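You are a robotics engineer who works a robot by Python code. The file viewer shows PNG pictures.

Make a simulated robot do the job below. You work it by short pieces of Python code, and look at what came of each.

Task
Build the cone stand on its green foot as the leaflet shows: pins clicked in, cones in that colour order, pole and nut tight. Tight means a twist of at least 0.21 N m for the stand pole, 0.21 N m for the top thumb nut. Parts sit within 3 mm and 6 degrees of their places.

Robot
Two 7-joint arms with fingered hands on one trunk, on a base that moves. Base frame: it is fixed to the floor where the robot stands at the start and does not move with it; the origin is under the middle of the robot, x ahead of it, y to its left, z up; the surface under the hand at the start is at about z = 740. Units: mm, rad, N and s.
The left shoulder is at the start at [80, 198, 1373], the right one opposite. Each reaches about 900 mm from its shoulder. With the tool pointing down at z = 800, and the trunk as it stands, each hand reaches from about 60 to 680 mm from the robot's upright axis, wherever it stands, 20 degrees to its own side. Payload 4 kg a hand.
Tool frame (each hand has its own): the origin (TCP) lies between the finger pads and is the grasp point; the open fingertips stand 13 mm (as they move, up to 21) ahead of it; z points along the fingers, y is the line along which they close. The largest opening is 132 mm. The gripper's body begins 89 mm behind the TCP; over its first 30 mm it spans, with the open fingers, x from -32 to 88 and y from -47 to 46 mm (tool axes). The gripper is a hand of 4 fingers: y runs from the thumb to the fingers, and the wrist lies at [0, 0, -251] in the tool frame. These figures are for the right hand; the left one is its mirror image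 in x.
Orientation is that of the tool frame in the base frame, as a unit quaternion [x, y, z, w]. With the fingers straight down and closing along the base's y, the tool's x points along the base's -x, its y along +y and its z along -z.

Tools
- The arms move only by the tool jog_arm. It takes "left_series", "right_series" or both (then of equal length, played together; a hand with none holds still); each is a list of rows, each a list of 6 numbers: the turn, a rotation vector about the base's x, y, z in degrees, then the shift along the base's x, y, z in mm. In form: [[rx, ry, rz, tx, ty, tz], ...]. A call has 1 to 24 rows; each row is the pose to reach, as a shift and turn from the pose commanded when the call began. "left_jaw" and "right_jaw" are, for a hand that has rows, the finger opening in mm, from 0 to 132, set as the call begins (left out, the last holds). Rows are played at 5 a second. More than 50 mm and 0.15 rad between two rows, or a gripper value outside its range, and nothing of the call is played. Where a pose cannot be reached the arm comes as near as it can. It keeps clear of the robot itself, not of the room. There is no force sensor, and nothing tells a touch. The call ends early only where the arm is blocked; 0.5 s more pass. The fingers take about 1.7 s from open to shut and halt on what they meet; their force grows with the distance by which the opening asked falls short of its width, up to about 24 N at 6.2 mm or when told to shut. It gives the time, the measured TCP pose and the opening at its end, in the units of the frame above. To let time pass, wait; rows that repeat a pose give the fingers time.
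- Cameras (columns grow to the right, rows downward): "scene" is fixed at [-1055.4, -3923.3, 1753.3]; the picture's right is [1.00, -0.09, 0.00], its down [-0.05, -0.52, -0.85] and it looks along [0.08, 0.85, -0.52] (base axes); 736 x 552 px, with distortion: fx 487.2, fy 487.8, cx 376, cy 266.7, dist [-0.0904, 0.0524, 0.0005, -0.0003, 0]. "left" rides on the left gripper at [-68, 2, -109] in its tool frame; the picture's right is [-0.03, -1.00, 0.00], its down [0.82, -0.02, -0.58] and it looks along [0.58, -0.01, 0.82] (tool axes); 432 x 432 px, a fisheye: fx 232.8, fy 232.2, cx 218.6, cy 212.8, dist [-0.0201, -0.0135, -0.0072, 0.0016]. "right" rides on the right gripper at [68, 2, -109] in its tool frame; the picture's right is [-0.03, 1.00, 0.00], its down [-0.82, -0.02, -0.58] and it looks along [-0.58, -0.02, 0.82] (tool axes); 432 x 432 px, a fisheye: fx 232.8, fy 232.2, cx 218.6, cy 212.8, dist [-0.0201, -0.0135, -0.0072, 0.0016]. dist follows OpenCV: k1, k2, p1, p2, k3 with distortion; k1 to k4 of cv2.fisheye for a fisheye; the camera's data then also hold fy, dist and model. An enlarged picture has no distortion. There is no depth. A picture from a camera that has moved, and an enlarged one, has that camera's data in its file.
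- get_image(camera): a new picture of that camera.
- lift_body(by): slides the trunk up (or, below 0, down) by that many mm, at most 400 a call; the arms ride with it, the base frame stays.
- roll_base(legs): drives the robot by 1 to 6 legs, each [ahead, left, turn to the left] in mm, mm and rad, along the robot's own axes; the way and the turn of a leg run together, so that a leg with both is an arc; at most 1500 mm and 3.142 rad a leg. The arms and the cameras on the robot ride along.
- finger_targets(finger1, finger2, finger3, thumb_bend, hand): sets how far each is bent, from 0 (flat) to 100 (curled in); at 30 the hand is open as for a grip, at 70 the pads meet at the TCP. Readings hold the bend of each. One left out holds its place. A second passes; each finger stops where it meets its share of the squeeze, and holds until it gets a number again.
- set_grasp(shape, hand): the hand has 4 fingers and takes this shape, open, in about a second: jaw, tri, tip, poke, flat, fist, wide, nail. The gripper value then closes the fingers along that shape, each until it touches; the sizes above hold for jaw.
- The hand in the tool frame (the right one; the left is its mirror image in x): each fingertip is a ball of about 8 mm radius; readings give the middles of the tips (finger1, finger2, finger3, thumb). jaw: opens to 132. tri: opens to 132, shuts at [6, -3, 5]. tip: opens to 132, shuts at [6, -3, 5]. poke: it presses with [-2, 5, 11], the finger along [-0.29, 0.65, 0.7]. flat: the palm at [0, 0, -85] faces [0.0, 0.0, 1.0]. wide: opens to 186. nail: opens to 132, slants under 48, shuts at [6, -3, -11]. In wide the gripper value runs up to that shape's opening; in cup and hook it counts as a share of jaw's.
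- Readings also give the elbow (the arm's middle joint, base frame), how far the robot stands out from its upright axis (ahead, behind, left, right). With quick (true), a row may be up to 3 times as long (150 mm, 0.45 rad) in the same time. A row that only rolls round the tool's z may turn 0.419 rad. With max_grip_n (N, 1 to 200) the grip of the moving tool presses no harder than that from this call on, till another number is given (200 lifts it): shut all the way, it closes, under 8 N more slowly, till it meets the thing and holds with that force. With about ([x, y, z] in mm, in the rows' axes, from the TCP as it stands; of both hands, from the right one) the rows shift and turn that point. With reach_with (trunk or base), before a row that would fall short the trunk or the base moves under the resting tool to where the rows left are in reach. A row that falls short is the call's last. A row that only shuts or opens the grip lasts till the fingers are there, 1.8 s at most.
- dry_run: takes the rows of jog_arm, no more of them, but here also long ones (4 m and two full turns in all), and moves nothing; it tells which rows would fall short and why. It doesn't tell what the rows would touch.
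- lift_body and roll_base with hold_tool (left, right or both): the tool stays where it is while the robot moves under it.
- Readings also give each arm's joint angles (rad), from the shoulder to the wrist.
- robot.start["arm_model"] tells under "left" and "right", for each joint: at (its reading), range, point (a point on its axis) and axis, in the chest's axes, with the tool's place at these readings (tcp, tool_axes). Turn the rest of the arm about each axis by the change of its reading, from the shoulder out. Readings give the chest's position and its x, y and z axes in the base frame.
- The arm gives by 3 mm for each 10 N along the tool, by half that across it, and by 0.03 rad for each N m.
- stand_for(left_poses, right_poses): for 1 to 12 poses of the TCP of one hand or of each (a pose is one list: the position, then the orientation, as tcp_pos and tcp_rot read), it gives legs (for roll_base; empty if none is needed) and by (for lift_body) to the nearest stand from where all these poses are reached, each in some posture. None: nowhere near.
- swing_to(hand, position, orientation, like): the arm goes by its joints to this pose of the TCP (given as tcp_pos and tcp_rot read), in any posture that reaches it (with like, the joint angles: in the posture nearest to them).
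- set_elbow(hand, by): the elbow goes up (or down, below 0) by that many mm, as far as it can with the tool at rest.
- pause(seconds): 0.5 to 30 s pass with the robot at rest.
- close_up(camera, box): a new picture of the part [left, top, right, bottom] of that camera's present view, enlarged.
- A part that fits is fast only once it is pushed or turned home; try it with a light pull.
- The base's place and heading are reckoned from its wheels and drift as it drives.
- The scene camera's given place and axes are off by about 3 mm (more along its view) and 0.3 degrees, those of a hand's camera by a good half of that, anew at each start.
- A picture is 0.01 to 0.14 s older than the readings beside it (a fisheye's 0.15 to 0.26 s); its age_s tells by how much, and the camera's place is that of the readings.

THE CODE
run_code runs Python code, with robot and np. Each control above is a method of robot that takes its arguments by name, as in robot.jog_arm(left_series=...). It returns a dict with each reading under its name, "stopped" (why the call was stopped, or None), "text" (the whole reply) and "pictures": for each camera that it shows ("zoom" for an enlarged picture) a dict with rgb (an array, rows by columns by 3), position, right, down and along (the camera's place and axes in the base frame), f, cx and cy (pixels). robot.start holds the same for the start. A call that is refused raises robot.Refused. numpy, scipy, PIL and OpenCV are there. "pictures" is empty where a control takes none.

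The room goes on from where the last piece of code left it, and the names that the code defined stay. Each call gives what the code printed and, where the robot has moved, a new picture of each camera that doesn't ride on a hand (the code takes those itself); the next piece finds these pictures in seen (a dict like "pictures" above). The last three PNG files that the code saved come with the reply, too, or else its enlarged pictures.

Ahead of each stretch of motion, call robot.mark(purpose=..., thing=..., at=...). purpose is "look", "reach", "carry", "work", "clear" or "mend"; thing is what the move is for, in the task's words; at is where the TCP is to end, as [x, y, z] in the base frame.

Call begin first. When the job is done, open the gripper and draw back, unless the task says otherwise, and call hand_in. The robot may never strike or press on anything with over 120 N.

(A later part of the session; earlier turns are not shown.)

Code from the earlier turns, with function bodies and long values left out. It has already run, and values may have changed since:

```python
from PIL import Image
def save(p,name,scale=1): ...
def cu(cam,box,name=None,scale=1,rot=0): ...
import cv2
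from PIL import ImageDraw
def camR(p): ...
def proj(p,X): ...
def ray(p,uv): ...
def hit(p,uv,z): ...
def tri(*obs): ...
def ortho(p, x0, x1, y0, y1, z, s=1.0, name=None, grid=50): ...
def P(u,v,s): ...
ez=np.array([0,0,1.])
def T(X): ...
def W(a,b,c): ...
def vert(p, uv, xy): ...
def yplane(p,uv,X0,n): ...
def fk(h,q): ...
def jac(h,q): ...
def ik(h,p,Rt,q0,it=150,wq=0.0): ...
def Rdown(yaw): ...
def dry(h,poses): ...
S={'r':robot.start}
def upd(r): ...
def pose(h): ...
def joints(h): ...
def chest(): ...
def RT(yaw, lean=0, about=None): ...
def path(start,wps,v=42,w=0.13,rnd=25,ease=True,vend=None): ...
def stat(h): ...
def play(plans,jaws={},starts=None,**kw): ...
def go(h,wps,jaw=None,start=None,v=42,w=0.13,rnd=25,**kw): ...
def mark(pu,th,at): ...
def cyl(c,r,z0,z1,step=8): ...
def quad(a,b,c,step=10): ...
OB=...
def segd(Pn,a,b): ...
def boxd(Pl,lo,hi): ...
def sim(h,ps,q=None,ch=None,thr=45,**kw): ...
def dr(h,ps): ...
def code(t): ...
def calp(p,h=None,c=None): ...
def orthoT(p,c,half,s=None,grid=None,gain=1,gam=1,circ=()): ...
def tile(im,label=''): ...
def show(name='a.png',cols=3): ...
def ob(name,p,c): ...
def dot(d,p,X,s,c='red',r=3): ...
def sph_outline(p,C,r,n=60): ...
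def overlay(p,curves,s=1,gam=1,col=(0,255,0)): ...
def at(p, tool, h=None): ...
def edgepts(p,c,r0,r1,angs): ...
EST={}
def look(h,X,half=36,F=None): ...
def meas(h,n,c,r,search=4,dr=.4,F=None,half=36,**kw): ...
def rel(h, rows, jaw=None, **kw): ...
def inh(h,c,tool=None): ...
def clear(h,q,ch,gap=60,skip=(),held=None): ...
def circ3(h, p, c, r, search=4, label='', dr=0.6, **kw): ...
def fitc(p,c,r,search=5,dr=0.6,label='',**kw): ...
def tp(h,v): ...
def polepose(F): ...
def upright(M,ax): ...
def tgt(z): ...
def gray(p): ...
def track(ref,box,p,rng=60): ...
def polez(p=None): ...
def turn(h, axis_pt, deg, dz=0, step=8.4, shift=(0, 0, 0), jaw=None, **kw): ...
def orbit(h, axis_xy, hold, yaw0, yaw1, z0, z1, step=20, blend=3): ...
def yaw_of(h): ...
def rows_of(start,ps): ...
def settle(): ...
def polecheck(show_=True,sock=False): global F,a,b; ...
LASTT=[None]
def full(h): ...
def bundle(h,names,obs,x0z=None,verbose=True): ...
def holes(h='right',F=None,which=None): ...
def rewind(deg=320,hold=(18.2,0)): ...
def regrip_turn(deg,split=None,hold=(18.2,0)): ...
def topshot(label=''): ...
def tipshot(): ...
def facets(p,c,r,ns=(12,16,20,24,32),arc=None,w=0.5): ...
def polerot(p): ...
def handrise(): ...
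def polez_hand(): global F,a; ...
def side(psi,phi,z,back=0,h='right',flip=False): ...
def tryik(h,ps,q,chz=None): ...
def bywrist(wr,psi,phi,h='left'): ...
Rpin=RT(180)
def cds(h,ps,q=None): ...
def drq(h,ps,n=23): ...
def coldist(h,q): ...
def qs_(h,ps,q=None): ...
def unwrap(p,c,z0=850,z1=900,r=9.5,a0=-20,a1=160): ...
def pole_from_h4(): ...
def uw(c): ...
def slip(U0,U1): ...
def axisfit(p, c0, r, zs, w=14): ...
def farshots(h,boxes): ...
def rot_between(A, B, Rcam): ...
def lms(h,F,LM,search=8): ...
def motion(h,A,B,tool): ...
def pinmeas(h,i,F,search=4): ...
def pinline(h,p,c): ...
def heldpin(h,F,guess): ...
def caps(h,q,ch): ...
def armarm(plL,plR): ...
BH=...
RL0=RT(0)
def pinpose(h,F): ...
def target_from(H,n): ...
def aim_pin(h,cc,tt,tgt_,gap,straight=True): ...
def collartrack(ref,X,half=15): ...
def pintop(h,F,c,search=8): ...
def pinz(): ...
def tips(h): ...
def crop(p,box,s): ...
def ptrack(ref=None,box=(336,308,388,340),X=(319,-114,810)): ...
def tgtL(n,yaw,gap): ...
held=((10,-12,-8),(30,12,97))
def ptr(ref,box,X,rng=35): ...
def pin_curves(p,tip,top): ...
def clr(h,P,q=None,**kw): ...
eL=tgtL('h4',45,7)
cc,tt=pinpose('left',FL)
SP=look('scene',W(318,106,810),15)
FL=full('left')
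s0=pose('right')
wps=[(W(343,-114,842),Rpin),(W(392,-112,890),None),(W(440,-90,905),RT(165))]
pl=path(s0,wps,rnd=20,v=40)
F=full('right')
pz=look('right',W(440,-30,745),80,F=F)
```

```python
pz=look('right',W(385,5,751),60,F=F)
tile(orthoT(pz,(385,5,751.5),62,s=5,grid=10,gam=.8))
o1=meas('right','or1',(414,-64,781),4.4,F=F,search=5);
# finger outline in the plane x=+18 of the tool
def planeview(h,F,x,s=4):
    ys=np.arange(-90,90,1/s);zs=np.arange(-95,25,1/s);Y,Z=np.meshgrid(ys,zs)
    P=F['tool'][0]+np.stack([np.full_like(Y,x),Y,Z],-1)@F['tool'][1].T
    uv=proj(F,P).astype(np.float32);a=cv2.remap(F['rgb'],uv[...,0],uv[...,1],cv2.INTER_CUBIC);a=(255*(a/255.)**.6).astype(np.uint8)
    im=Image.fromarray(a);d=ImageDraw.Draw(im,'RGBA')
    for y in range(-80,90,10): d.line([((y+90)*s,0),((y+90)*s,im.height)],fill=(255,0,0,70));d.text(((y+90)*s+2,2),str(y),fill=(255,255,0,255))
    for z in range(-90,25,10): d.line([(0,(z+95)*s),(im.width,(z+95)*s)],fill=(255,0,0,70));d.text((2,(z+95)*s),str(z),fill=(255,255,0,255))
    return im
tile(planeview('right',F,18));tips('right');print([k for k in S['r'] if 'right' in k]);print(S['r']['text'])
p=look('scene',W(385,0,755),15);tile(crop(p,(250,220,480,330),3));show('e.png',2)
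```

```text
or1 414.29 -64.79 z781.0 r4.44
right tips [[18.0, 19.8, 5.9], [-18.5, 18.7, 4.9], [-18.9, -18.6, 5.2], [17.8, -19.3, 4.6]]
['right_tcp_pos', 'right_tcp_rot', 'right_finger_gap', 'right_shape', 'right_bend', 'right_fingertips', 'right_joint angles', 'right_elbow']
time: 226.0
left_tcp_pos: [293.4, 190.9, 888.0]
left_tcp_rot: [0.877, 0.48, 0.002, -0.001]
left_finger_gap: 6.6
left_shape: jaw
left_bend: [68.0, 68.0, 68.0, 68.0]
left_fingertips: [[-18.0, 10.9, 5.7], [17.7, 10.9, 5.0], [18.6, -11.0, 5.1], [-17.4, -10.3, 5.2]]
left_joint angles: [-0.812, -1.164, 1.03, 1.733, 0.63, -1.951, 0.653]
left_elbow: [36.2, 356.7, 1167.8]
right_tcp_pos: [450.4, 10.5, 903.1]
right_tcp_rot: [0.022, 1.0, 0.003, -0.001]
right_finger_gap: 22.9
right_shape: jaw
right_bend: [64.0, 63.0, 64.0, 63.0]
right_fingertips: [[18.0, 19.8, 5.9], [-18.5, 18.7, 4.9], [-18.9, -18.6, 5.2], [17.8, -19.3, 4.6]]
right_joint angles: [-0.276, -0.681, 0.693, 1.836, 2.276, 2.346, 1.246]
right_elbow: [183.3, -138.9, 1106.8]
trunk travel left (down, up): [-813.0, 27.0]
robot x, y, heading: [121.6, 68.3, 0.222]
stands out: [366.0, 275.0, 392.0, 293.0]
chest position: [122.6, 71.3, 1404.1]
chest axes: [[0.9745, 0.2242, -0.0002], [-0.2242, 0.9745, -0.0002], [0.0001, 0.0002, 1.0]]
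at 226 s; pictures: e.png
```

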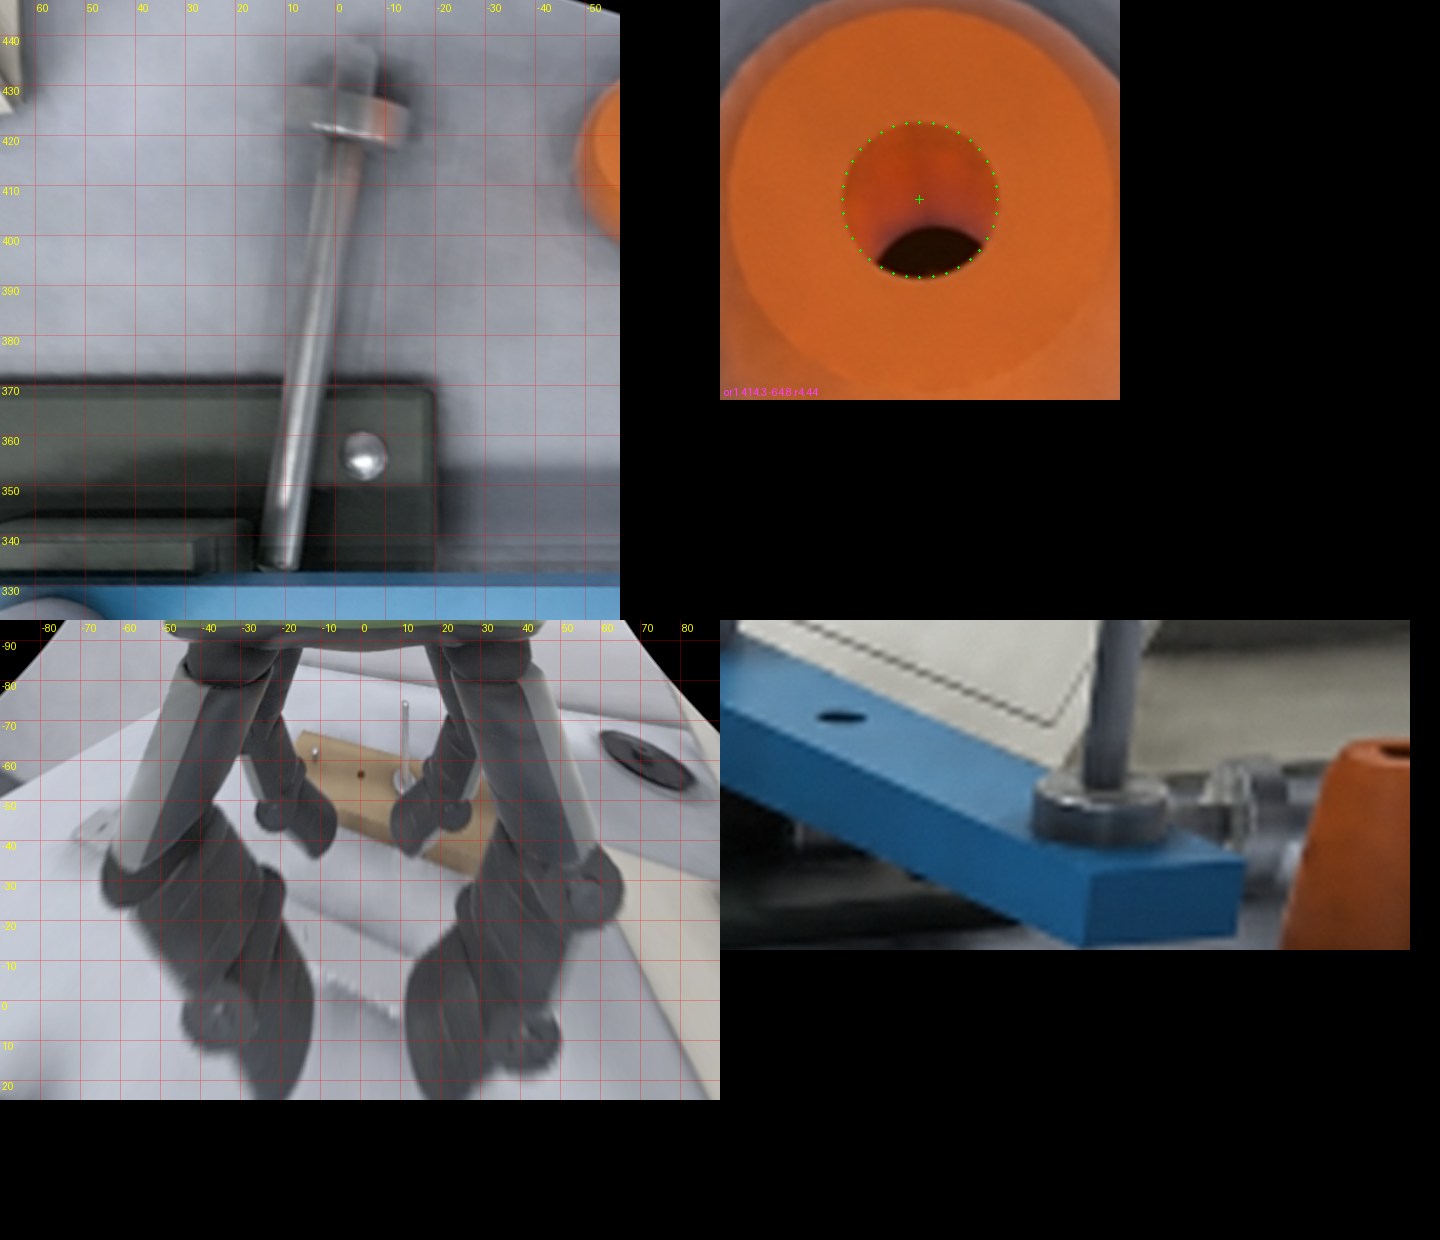

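```python
Rl=RT(-9);pp=np.array([378,4.6,751.5]);gl=W(*pp)-Rl@np.array([-18,0,5]);print(T(gl))
s0=EST['right']
wps=[(W(438,-70,890),RT(100)),(W(420,-30,860),RT(35)),(gl+ez*52,Rl)]
pl=path(s0,wps,rnd=20,w=0.14)
q=sim('right',pl+[(gl+ez*25,Rl),(gl,Rl)],gap=20);armarm([pose('left')],pl+[(gl+ez*25,Rl),(gl,Rl)]);cds('right',pl);dr('right',pl+[(gl,Rl)])
def tgtR(n,yaw,gap,hp): M=RT(yaw);return W(BH[n][0],BH[n][1],784.3+gap+17.5)-M@np.array(hp,float),M
for yw in (-20,-35,-50,-60):
    e_=tgtR('h2',yw,7,(-18,0,48.5));o=[]
    for dz in (0,54):
        q_,e,c=clr('right',(e_[0]-ez*dz,e_[1]),q,gap=22);o.append({k:(round(v[0]),v[1]) for k,v in c.items() if k in('pole','pin1s')})
    print(yw,o,q_,coldist('right',q_))
```

```text
[395.78   1.78 756.5 ]
right 26 rows; ik err 242.9 q [ 0.41 -0.23 -0.34  2.37  2.12  2.86  3.  ] {'pin1s': (25, 'fing', 24)}
arm-arm (77, 14)
column 38 23
right hand would fall short: row 8, 9, 10, 11, 12, 13, 14 (row 8: joint 7 at its end (1 is at the shoulder); short by 14.0 mm and 0.314 rad; another posture of the arm reaches the last pose; with reach_with the robot looks for a place from which the rows are in reach)
-20 [{'pole': (127, 'fing'), 'pin1s': (27, 'fing')}, {'pole': (147, 'fing'), 'pin1s': (20, 'fing')}] [ 0.75 -0.47 -0.34  2.57  2.09  2.86  3.  ] 10.097007410992717
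-35 [{'pole': (34, 'fing'), 'pin1s': (51, 'fing')}, {'pole': (142, 'fing'), 'pin1s': (24, 'fing')}] [ 1.05 -0.56 -0.34  2.57  2.08  2.86  3.  ] 38.11192441118288
-50 [{'pole': (44, 'fing'), 'pin1s': (30, 'fing')}, {'pole': (50, 'fing'), 'pin1s': (31, 'fing')}] [ 1.87 -1.11 -0.2   2.35  2.86  1.48  3.  ] 154.93008038827168
-60 [{'pole': (64, 'fing'), 'pin1s': (27, 'fing')}, {'pole': (57, 'fing'), 'pin1s': (19, 'fing')}] [ 1.87 -0.95 -0.44  2.47  2.86  1.58  3.  ] 152.72120340000737
at 226 s; pictures: scene
```

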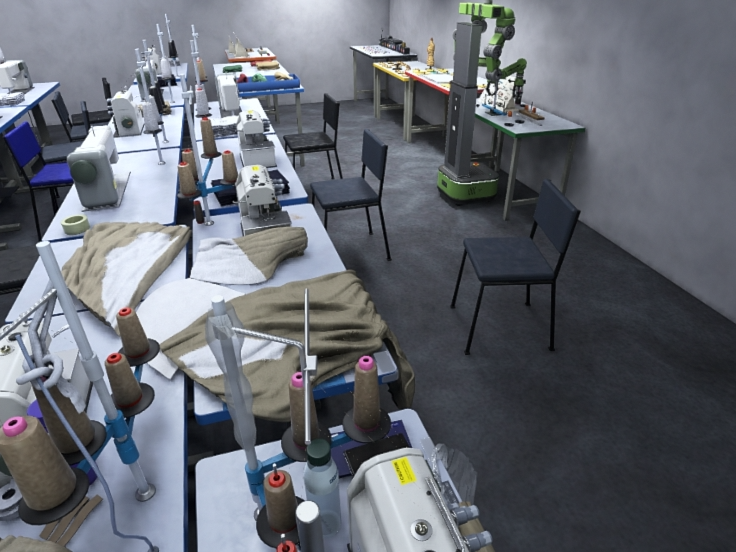

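```python
wps=[(W(436,-70,892),RT(230)),(W(420,-35,865),RT(295)),(gl+ez*52,Rl)]
pl=path(s0,wps,rnd=20,w=0.145);pf=pl+[(gl+ez*25,Rl),(gl,Rl)]
q=sim('right',pf,gap=20);armarm([pose('left')],pf);cds('right',pf);dr('right',pf)
for yw in (-20,-45,-70,-90):
    e_=tgtR('h2',yw,7,(-18,0,48.5));o=[]
    for dz in (0,54):
        q_,e,c=clr('right',(e_[0]-ez*dz,e_[1]),q,gap=22);o.append({k:(round(v[0]),v[1]) for k,v in c.items() if k in('pole','pin1s')})
    print(yw,o,q_,coldist('right',q_))
```

```text
right 26 rows; ik err 0.2 q [-0.71 -0.61  0.66  1.33  2.64  1.65 -1.2 ] {'leaflet': (30, 'fing', 25), 'pole': (15, 'wrist', 24), 'bar': (27, 'fing', 25), 'or1': (2, 'fing', 25)}
arm-arm (22, 25)
column 108 0
every row is in reach
-20 [{'pole': (6, 'body'), 'pin1s': (30, 'fing')}, {'pole': (4, 'wrist'), 'pin1s': (23, 'fing')}] [-0.8  -0.9   0.73  1.61  2.61  1.74 -0.96] 163.90017189959505
-45 [{'pole': (20, 'body'), 'pin1s': (24, 'fing')}, {'pole': (9, 'wrist'), 'pin1s': (18, 'fing')}] [-0.79 -0.9   0.69  1.66  2.61  1.74 -0.53] 161.03013893310907
-70 [{'pole': (31, 'wrist'), 'pin1s': (35, 'fing')}, {'pole': (13, 'wrist'), 'pin1s': (16, 'cam')}] [-0.8  -0.9   0.65  1.7   2.61  1.74 -0.08] 158.1938308469623
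-90 [{'pole': (32, 'wrist'), 'pin1s': (43, 'fing')}, {'pole': (14, 'wrist'), 'pin1s': (14, 'cam')}] [-0.82 -0.9   0.62  1.72  2.61  1.74  0.29] 156.42921784517216
at 226 s; pictures: scene
```

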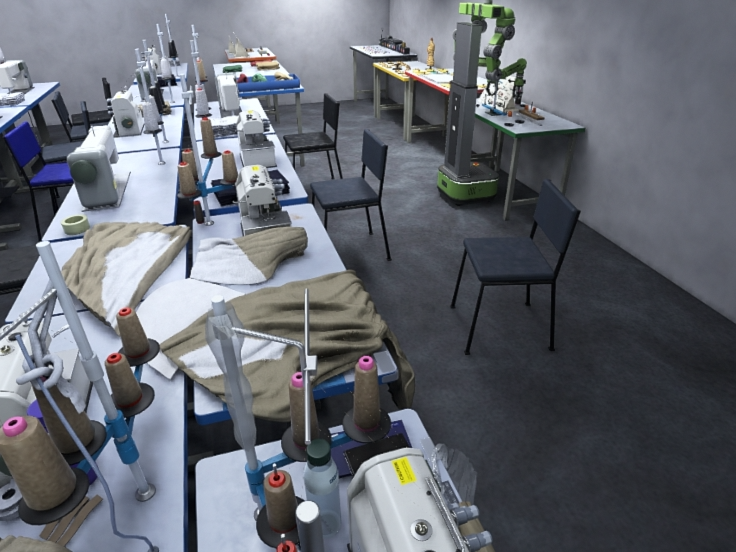

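```python
sL=pose('left');plL=path(sL,[(W(375,150,912),RT(25)),(W(415,170,912),RT(5))],rnd=15,v=25)
sim('left',plL,gap=22);armarm(plL,pl)
mark('mend','pin',gl)
play({'right':pl,'left':plL},{'right':20,'left':22},{'right':s0,'left':sL})
F=full('right');pz=look('right',W(395,2,751),70,F=F);tile(pz);tile(orthoT(pz,(390,2,751.5),55,s=5,grid=10,gam=.8));show('e.png',2);print(T(EST['right'][0]))
```

```text
left 7 rows; ik err 0.1 q [-0.33 -0.96  1.    1.71  0.77 -2.19 -0.38] {'pole': (25, 'cam', 0), 'pin5s': (33, 'fing', 0)}
arm-arm (57, 23)
right T [396.04   0.53 810.2 ] yaw -9.41 z [ -0.11   0.02 -57.3 ] gap 19.8 q [-0.71 -0.71  0.77  1.47  2.56  1.85 -1.28] chest [ 135.56   42.11 1404.1 ] t 231.8 None
left T [416.29 168.02 912.2 ] yaw 5.45 z [ -0.22   0.13 -57.3 ] gap 21.9 q [-0.34 -0.96  1.03  1.69  0.77 -2.19 -0.36] chest [ 135.56   42.11 1404.1 ] t 231.8 None
[396.86  -0.01 810.2 ]
at 232 s; pictures: scene, e.png
```

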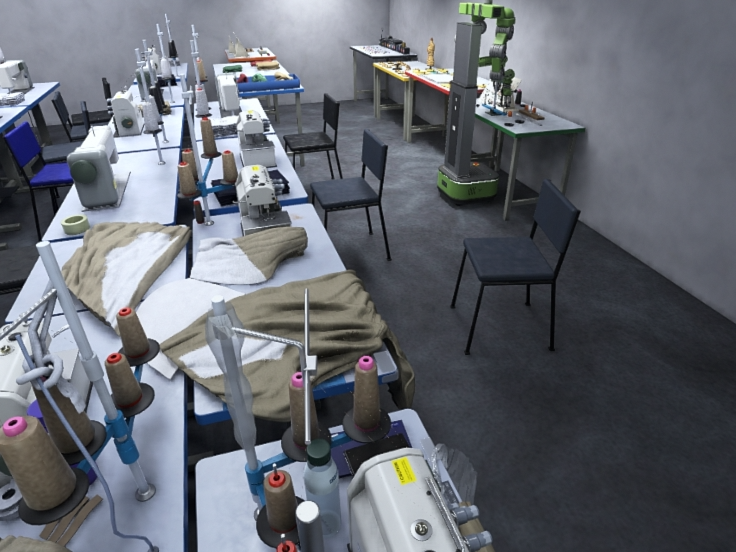

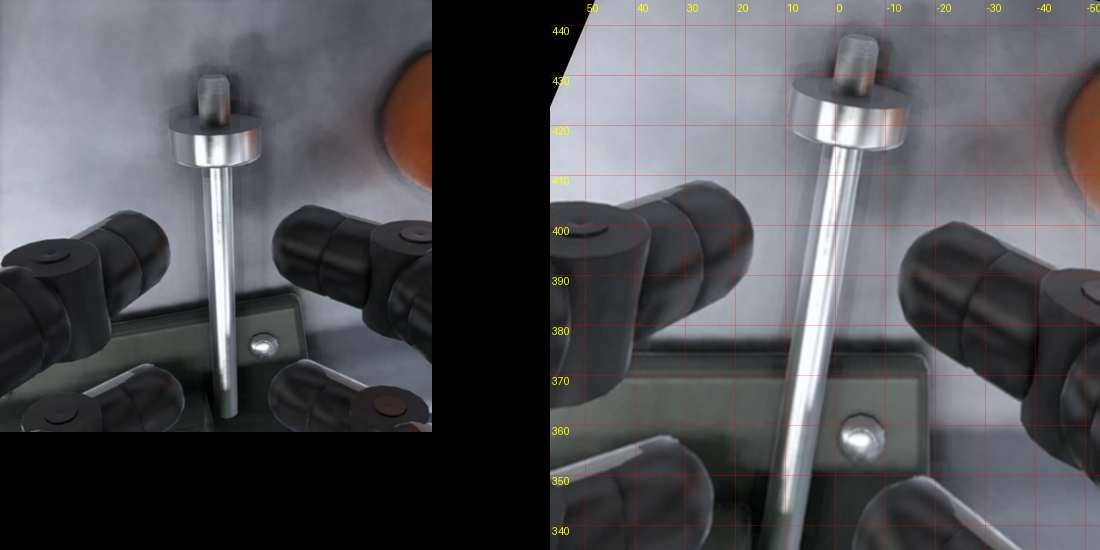

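```python
Rl=RT(-9.6);gl=W(377.3,4.4,751.3)-Rl@np.array([-18,0,5])
go('right',[(gl,Rl)],start=EST['right'],v=16)
F=full('right');pz=look('right',W(390,2,751),60,F=F);tile(pz);tile(orthoT(pz,(390,2,751.5),55,s=5,grid=10,gam=.8,circ=[(*tp('right',[x,y,5])[:2],8) for x in (-18,18) for y in (-18,18)]));show('e.png',2);print(T(EST['right'][0]));tips('right')
```

```text
right T [391.45   1.99 759.7 ] yaw -9.30 z [ -0.47  -0.02 -57.3 ] gap 21.1 q [-0.72 -0.61  0.65  1.35  2.63  1.68 -1.2 ] chest [ 133.63   41.73 1405.5 ] t 233.8 None
[392.91   1.56 760.7 ]
right tips [[18.5, 18.1, 4.3], [-18.3, 18.1, 4.0], [-18.5, -17.5, 5.3], [18.2, -17.6, 5.4]]
at 234 s; pictures: scene, e.png
```

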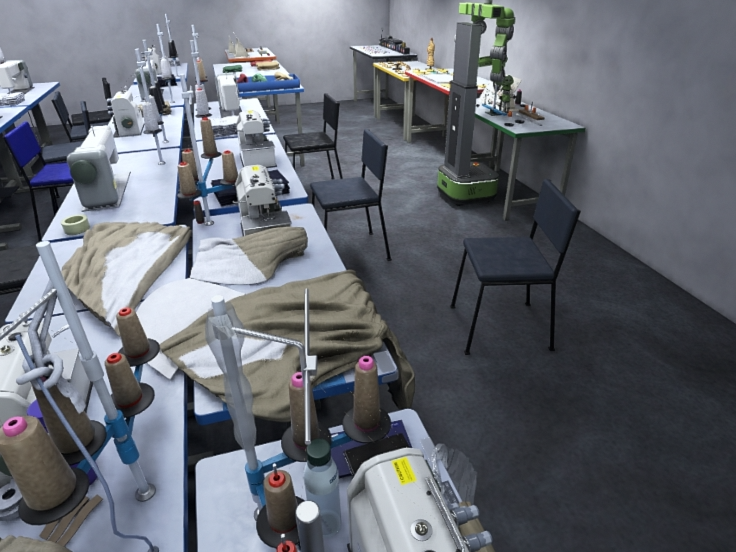

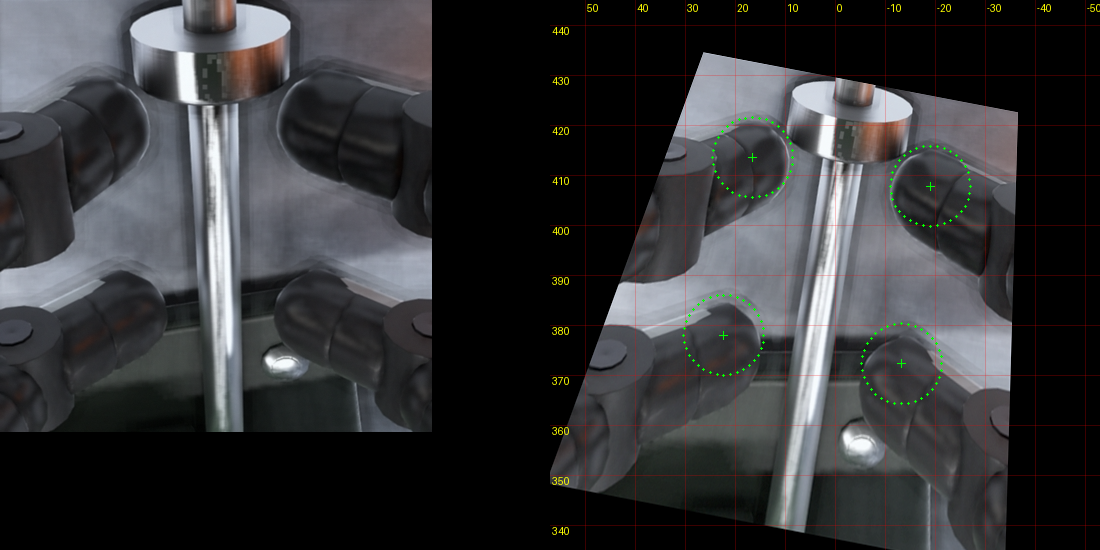

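```python
rel('right',[[2,-.3,4],[3,-.5,3],[3,-.5,0]])
F=full('right');pz=look('right',W(390,2,751),60,F=F);tile(orthoT(pz,(390,2,751.5),55,s=5,grid=10,gam=.8,circ=[(*tp('right',[x,y,5])[:2],8) for x in (-18,18) for y in (-18,18)]));show('e.png',2);print(T(EST['right'][0]));tips('right')
```

```text
right T [393.81   1.56 762.  ] yaw -9.41 z [ -0.72  -0.09 -57.3 ] gap 19.9 q [-0.71 -0.61  0.65  1.35  2.63  1.69 -1.21] chest [ 132.81   41.3  1403.3 ] t 235.2 None
[394.16   1.8  761.6 ]
right tips [[18.5, 18.1, 4.3], [-18.5, 18.1, 4.7], [-18.5, -17.5, 5.3], [18.2, -17.6, 5.4]]
at 236 s; pictures: scene, e.png
```

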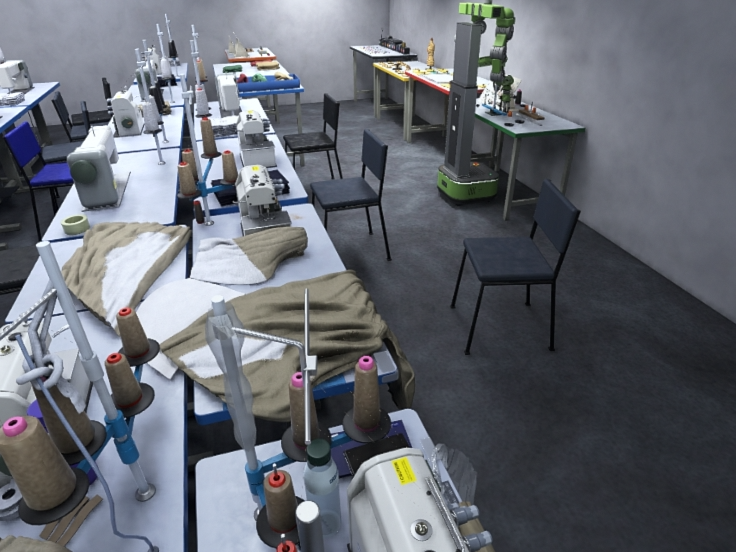

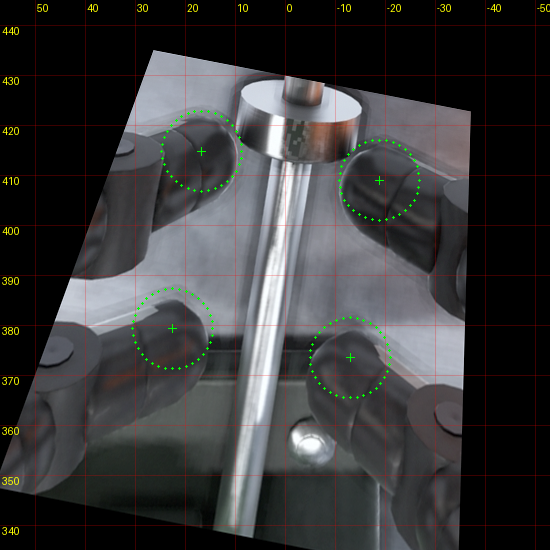

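```python
tile(look('scene',W(370,0,950),40));tile(look('scene',W(390,0,790),15));FL=full('left');tile(FL);tile(F);show('e.png',2);print(S['r']['right_elbow'],T(np.array(S['r']['right_elbow'])))
```

```text
[213.1, -144.8, 1099.1] [ 175.56 -188.57 1099.1 ]
at 236 s; pictures: e.png
```

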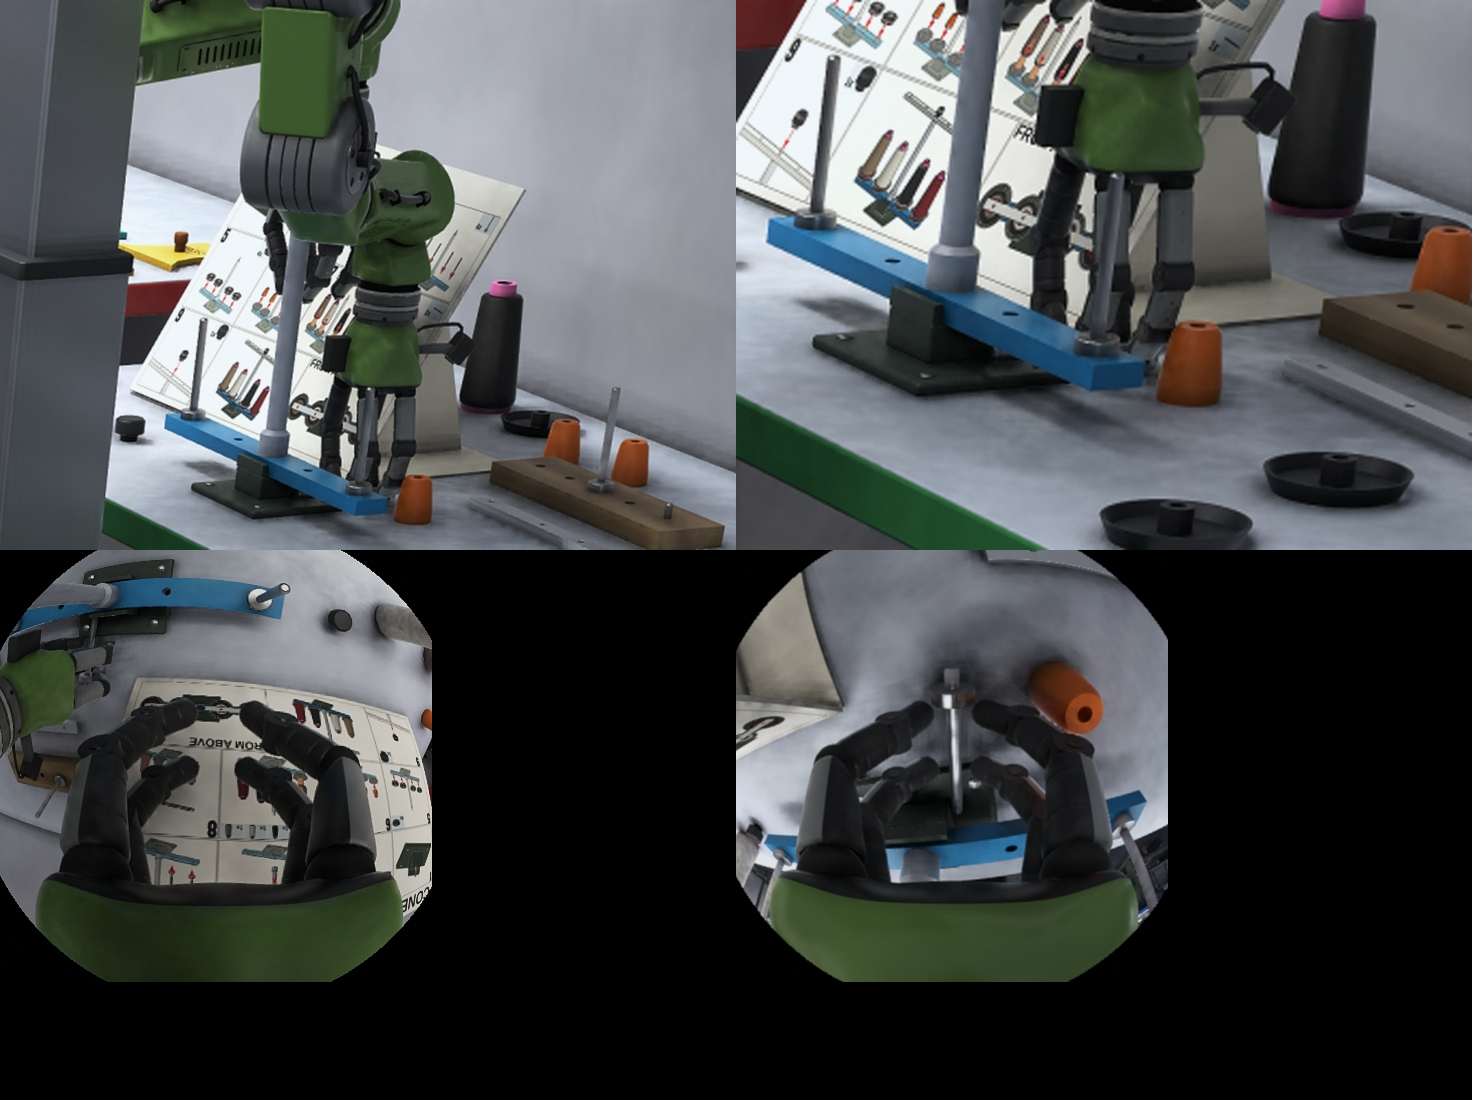

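```python
rel('right',[[0.5,0,-1.5],[1,0,-3]])
F=full('right');pz=look('right',W(390,2,751),60,F=F);tile(orthoT(pz,(390,2,752.5),55,s=5,grid=10,gam=.8,circ=[(*tp('right',[x,y,5])[:2],8) for x in (-18,18) for y in (-18,18)]));show('e.png',2);print(T(EST['right'][0]));tips('right');stat('right')
```

```text
right T [396.73   2.22 754.3 ] yaw -9.18 z [ -0.13  -0.09 -57.3 ] gap 19.6 q [-0.71 -0.59  0.64  1.34  2.64  1.66 -1.2 ] chest [ 133.6    40.71 1403.2 ] t 236.5 None
[398.13   1.9  755.08]
right tips [[18.5, 18.1, 4.3], [-17.9, 19.8, 5.8], [-18.5, -17.5, 5.3], [18.2, -17.6, 5.4]]
right T [398.23   2.5  755.3 ] yaw -9.18 z [ -0.13  -0.09 -57.3 ] gap 20.2 q [-0.71 -0.59  0.64  1.34  2.64  1.66 -1.2 ] chest [ 134.9    41.03 1404.6 ] t 237.0 None
at 237 s; pictures: scene, e.png
```

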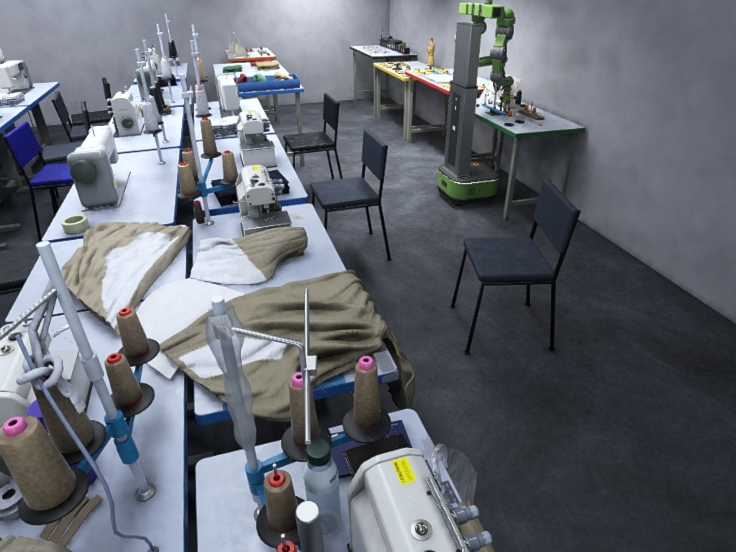

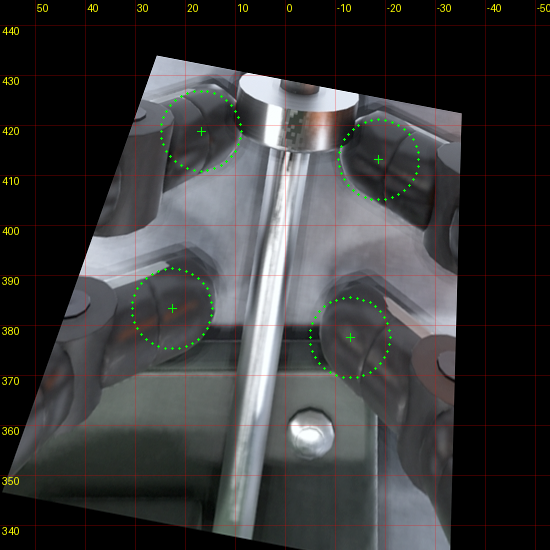

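```python
rel('right',[[-0.5,-0.5,2]])
r=upd(robot.finger_targets(finger2=73,finger3=73,hand='right'));print(r['text'].split('time:')[0],r['right_bend']);tips('right')
F=full('right');tips('right');pz=look('right',W(390,2,751),60,F=F);tile(orthoT(pz,(390,2,752.5),55,s=5,grid=10,gam=.8));tile(pz);show('e.png',2);print(T(EST['right'][0]))
```

```text
right T [397.48   1.03 754.4 ] yaw -9.18 z [  0.    0.  -57.3] gap 19.9 q [-0.71 -0.6   0.64  1.35  2.64  1.66 -1.2 ] chest [ 134.62   42.01 1403.9 ] t 237.7 None
 [64.0, 67.0, 72.0, 64.0]
right tips [[18.5, 18.1, 4.3], [-17.7, 13.5, 4.5], [-18.2, -5.3, 2.1], [18.2, -17.6, 5.4]]
right tips [[18.5, 18.1, 4.3], [-18.2, 14.2, 4.2], [-18.6, -4.3, 1.4], [18.2, -17.6, 5.4]]
[397.11   0.25 754.81]
at 239 s; pictures: scene, e.png
```

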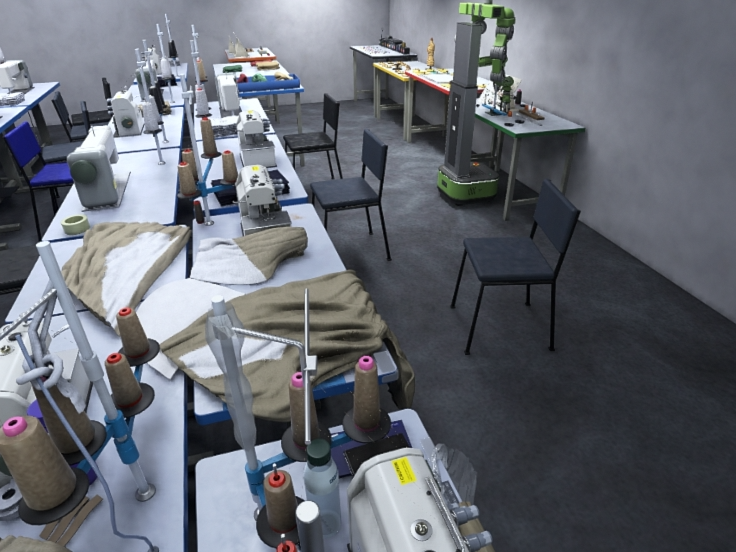

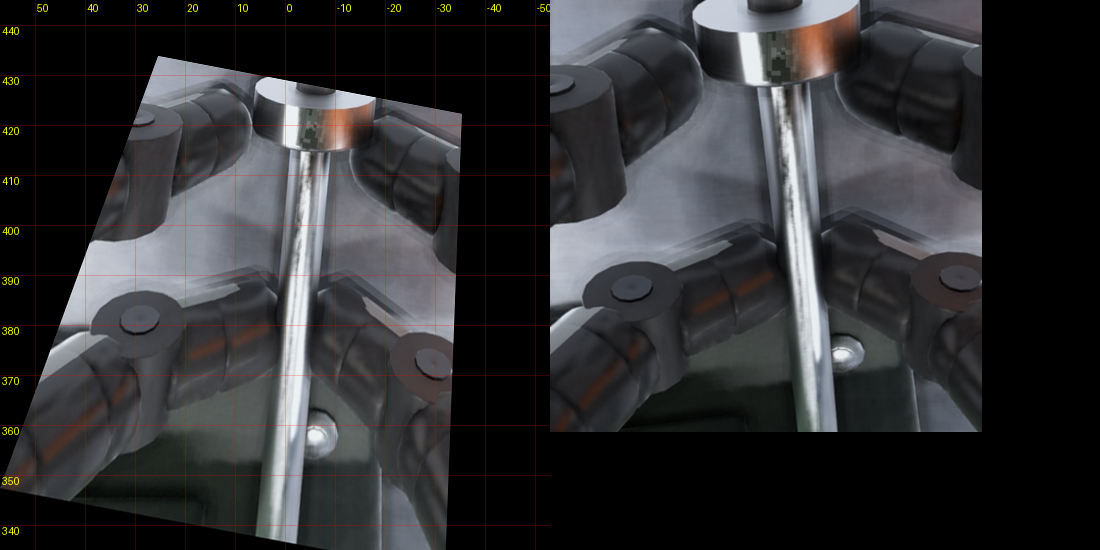

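```python
r=upd(robot.finger_targets(finger3=69.3,hand='right'));print(r['text'].split('time:')[0],r['right_bend']);tips('right')
F=full('right');tips('right');pz=look('right',W(390,2,751),60,F=F);tile(pz);show('e.png',2);print(T(EST['right'][0]))
```

```text
[64.0, 66.0, 70.0, 64.0]
right tips [[18.5, 18.1, 4.3], [-18.2, 14.2, 4.2], [-18.4, -7.6, 3.9], [18.2, -17.6, 5.4]]
right tips [[18.5, 18.1, 4.3], [-18.2, 14.2, 4.2], [-18.0, -9.5, 4.6], [18.2, -17.6, 5.4]]
[397.4   -0.09 755.16]
at 241 s; pictures: scene, e.png
```

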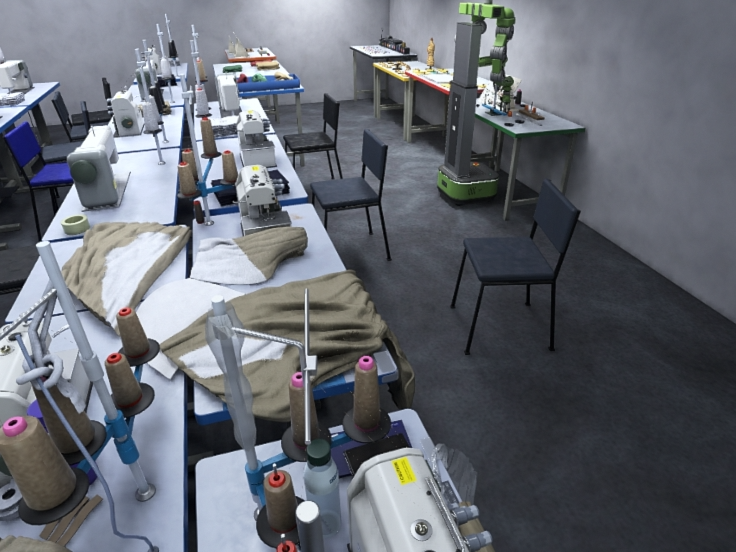

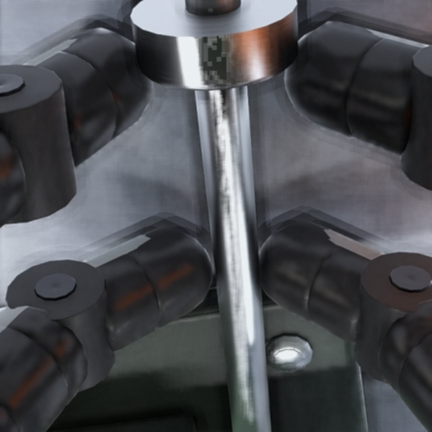

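```python
r=upd(robot.finger_targets(finger2=74,hand='right'));print(r['text'].split('time:')[0],r['right_bend']);tips('right')
F=full('right');tips('right');pz=look('right',W(390,2,751),60,F=F);tile(pz);show('e.png',2);print(T(EST['right'][0]))
```

```text
[64.0, 71.0, 69.0, 64.0]
right tips [[18.5, 18.1, 4.3], [-18.5, 7.9, 2.9], [-17.6, -9.5, 5.4], [18.2, -17.6, 5.4]]
right tips [[18.5, 18.1, 4.3], [-18.0, 8.3, 3.1], [-17.9, -8.8, 5.1], [18.2, -17.6, 5.4]]
[397.37  -0.01 755.  ]
at 243 s; pictures: scene, e.png
```

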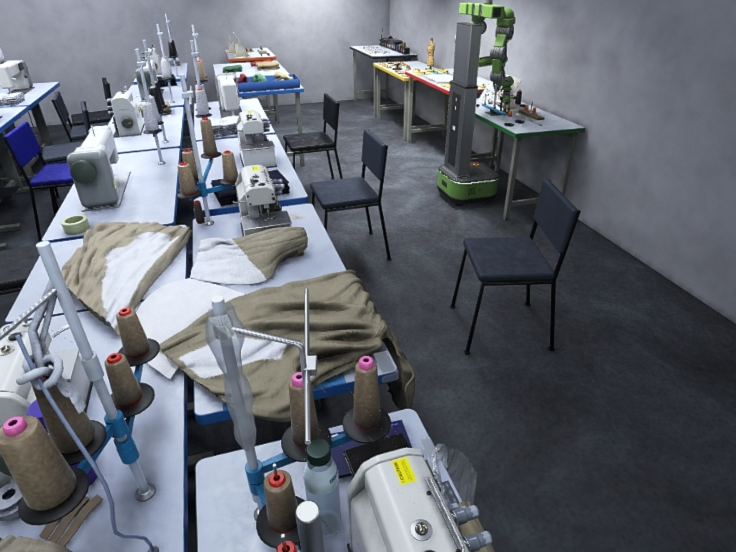

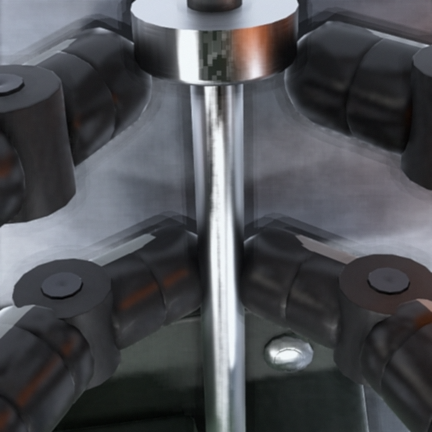

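```python
mark('mend','pin',EST['right'][0]+W(28,-5,85))
rel('right',[[x,-0.16*x,z] for x,z in [(5,1),(11,4),(16,11),(21,21),(26,33),(30,46),(31,60),(30,73),(28,82)]]);tips('right')
F=full('right');tile(F);tile(look('right',W(*tp('right',[-18,0,20])),70,F=F));tile(look('scene',W(410,0,800),15));show('e.png',3);print(T(EST['right'][0]))
```

```text
right T [426.18  -3.57 838.  ] yaw -9.41 z [  0.04   0.22 -57.3 ] gap 21.4 q [-0.62 -0.69  0.83  1.46  2.5   1.96 -1.43] chest [ 134.23   42.1  1403.9 ] t 244.9 None
right tips [[18.5, 18.1, 4.3], [-18.0, 8.3, 3.1], [-17.9, -8.8, 5.1], [18.2, -17.6, 5.4]]
[426.29  -4.22 836.99]
at 245 s; pictures: scene
```

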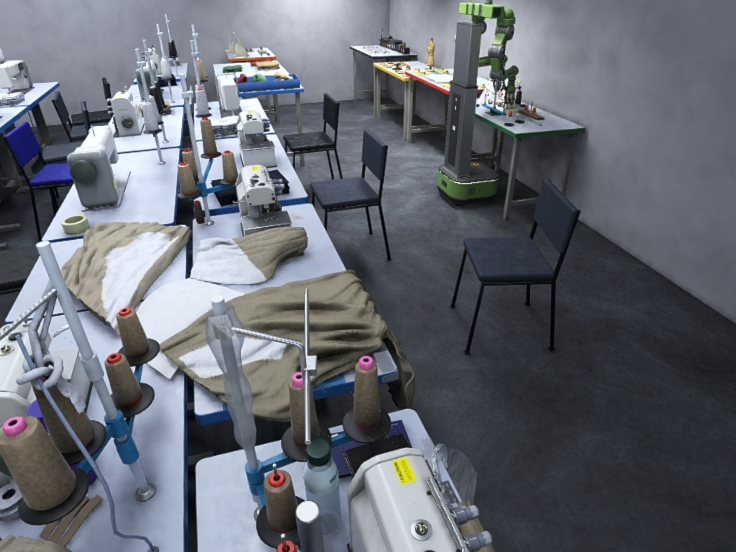

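```python
tile(F);tile(look('right',W(*tp('right',[-18,0,20])),70,F=F));tile(look('scene',W(410,0,800),15));show('e.png',2)
```

```text
at 245 s; pictures: e.png
```

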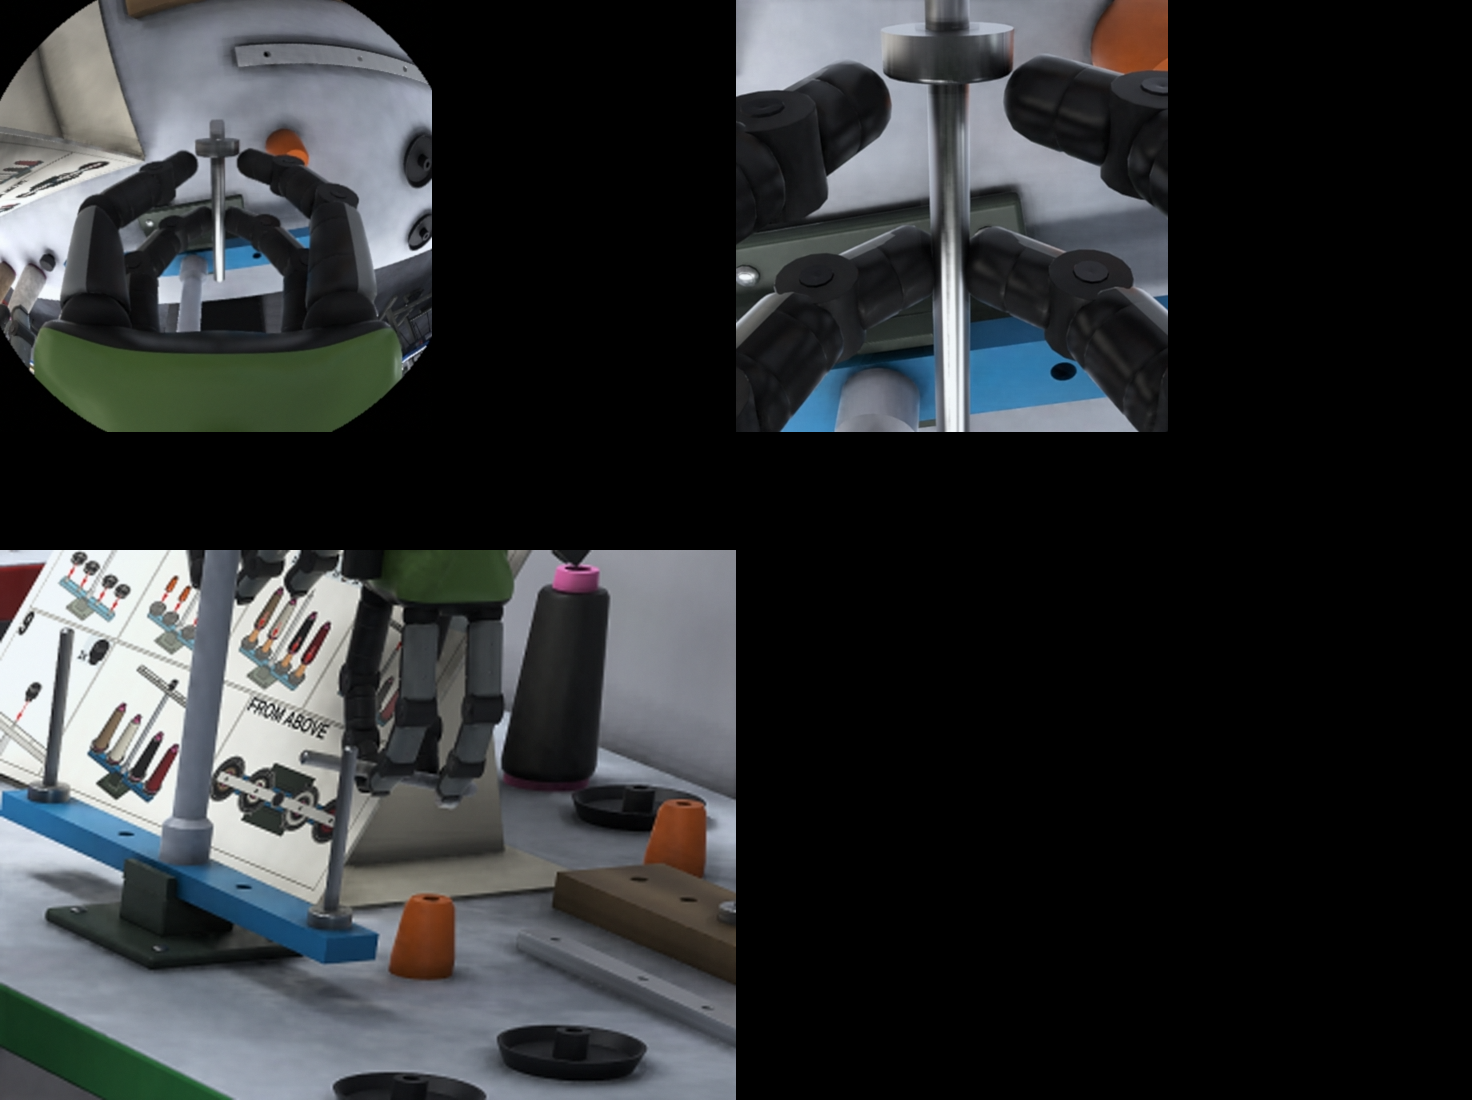

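```python
pa=look('right',W(*tp('right',[0,0,15])),90,F=F)
upd(robot.pause(seconds=1.5));LASTT[0]=S['r']['time'];F=full('right')
tile(pa);tile(look('right',W(*tp('right',[0,0,15])),90,F=F));p=look('scene',W(410,0,800),15);tile(crop(p,(280,160,500,290),2));show('e.png',3)
```

```text
at 247 s; pictures: scene, e.png
```

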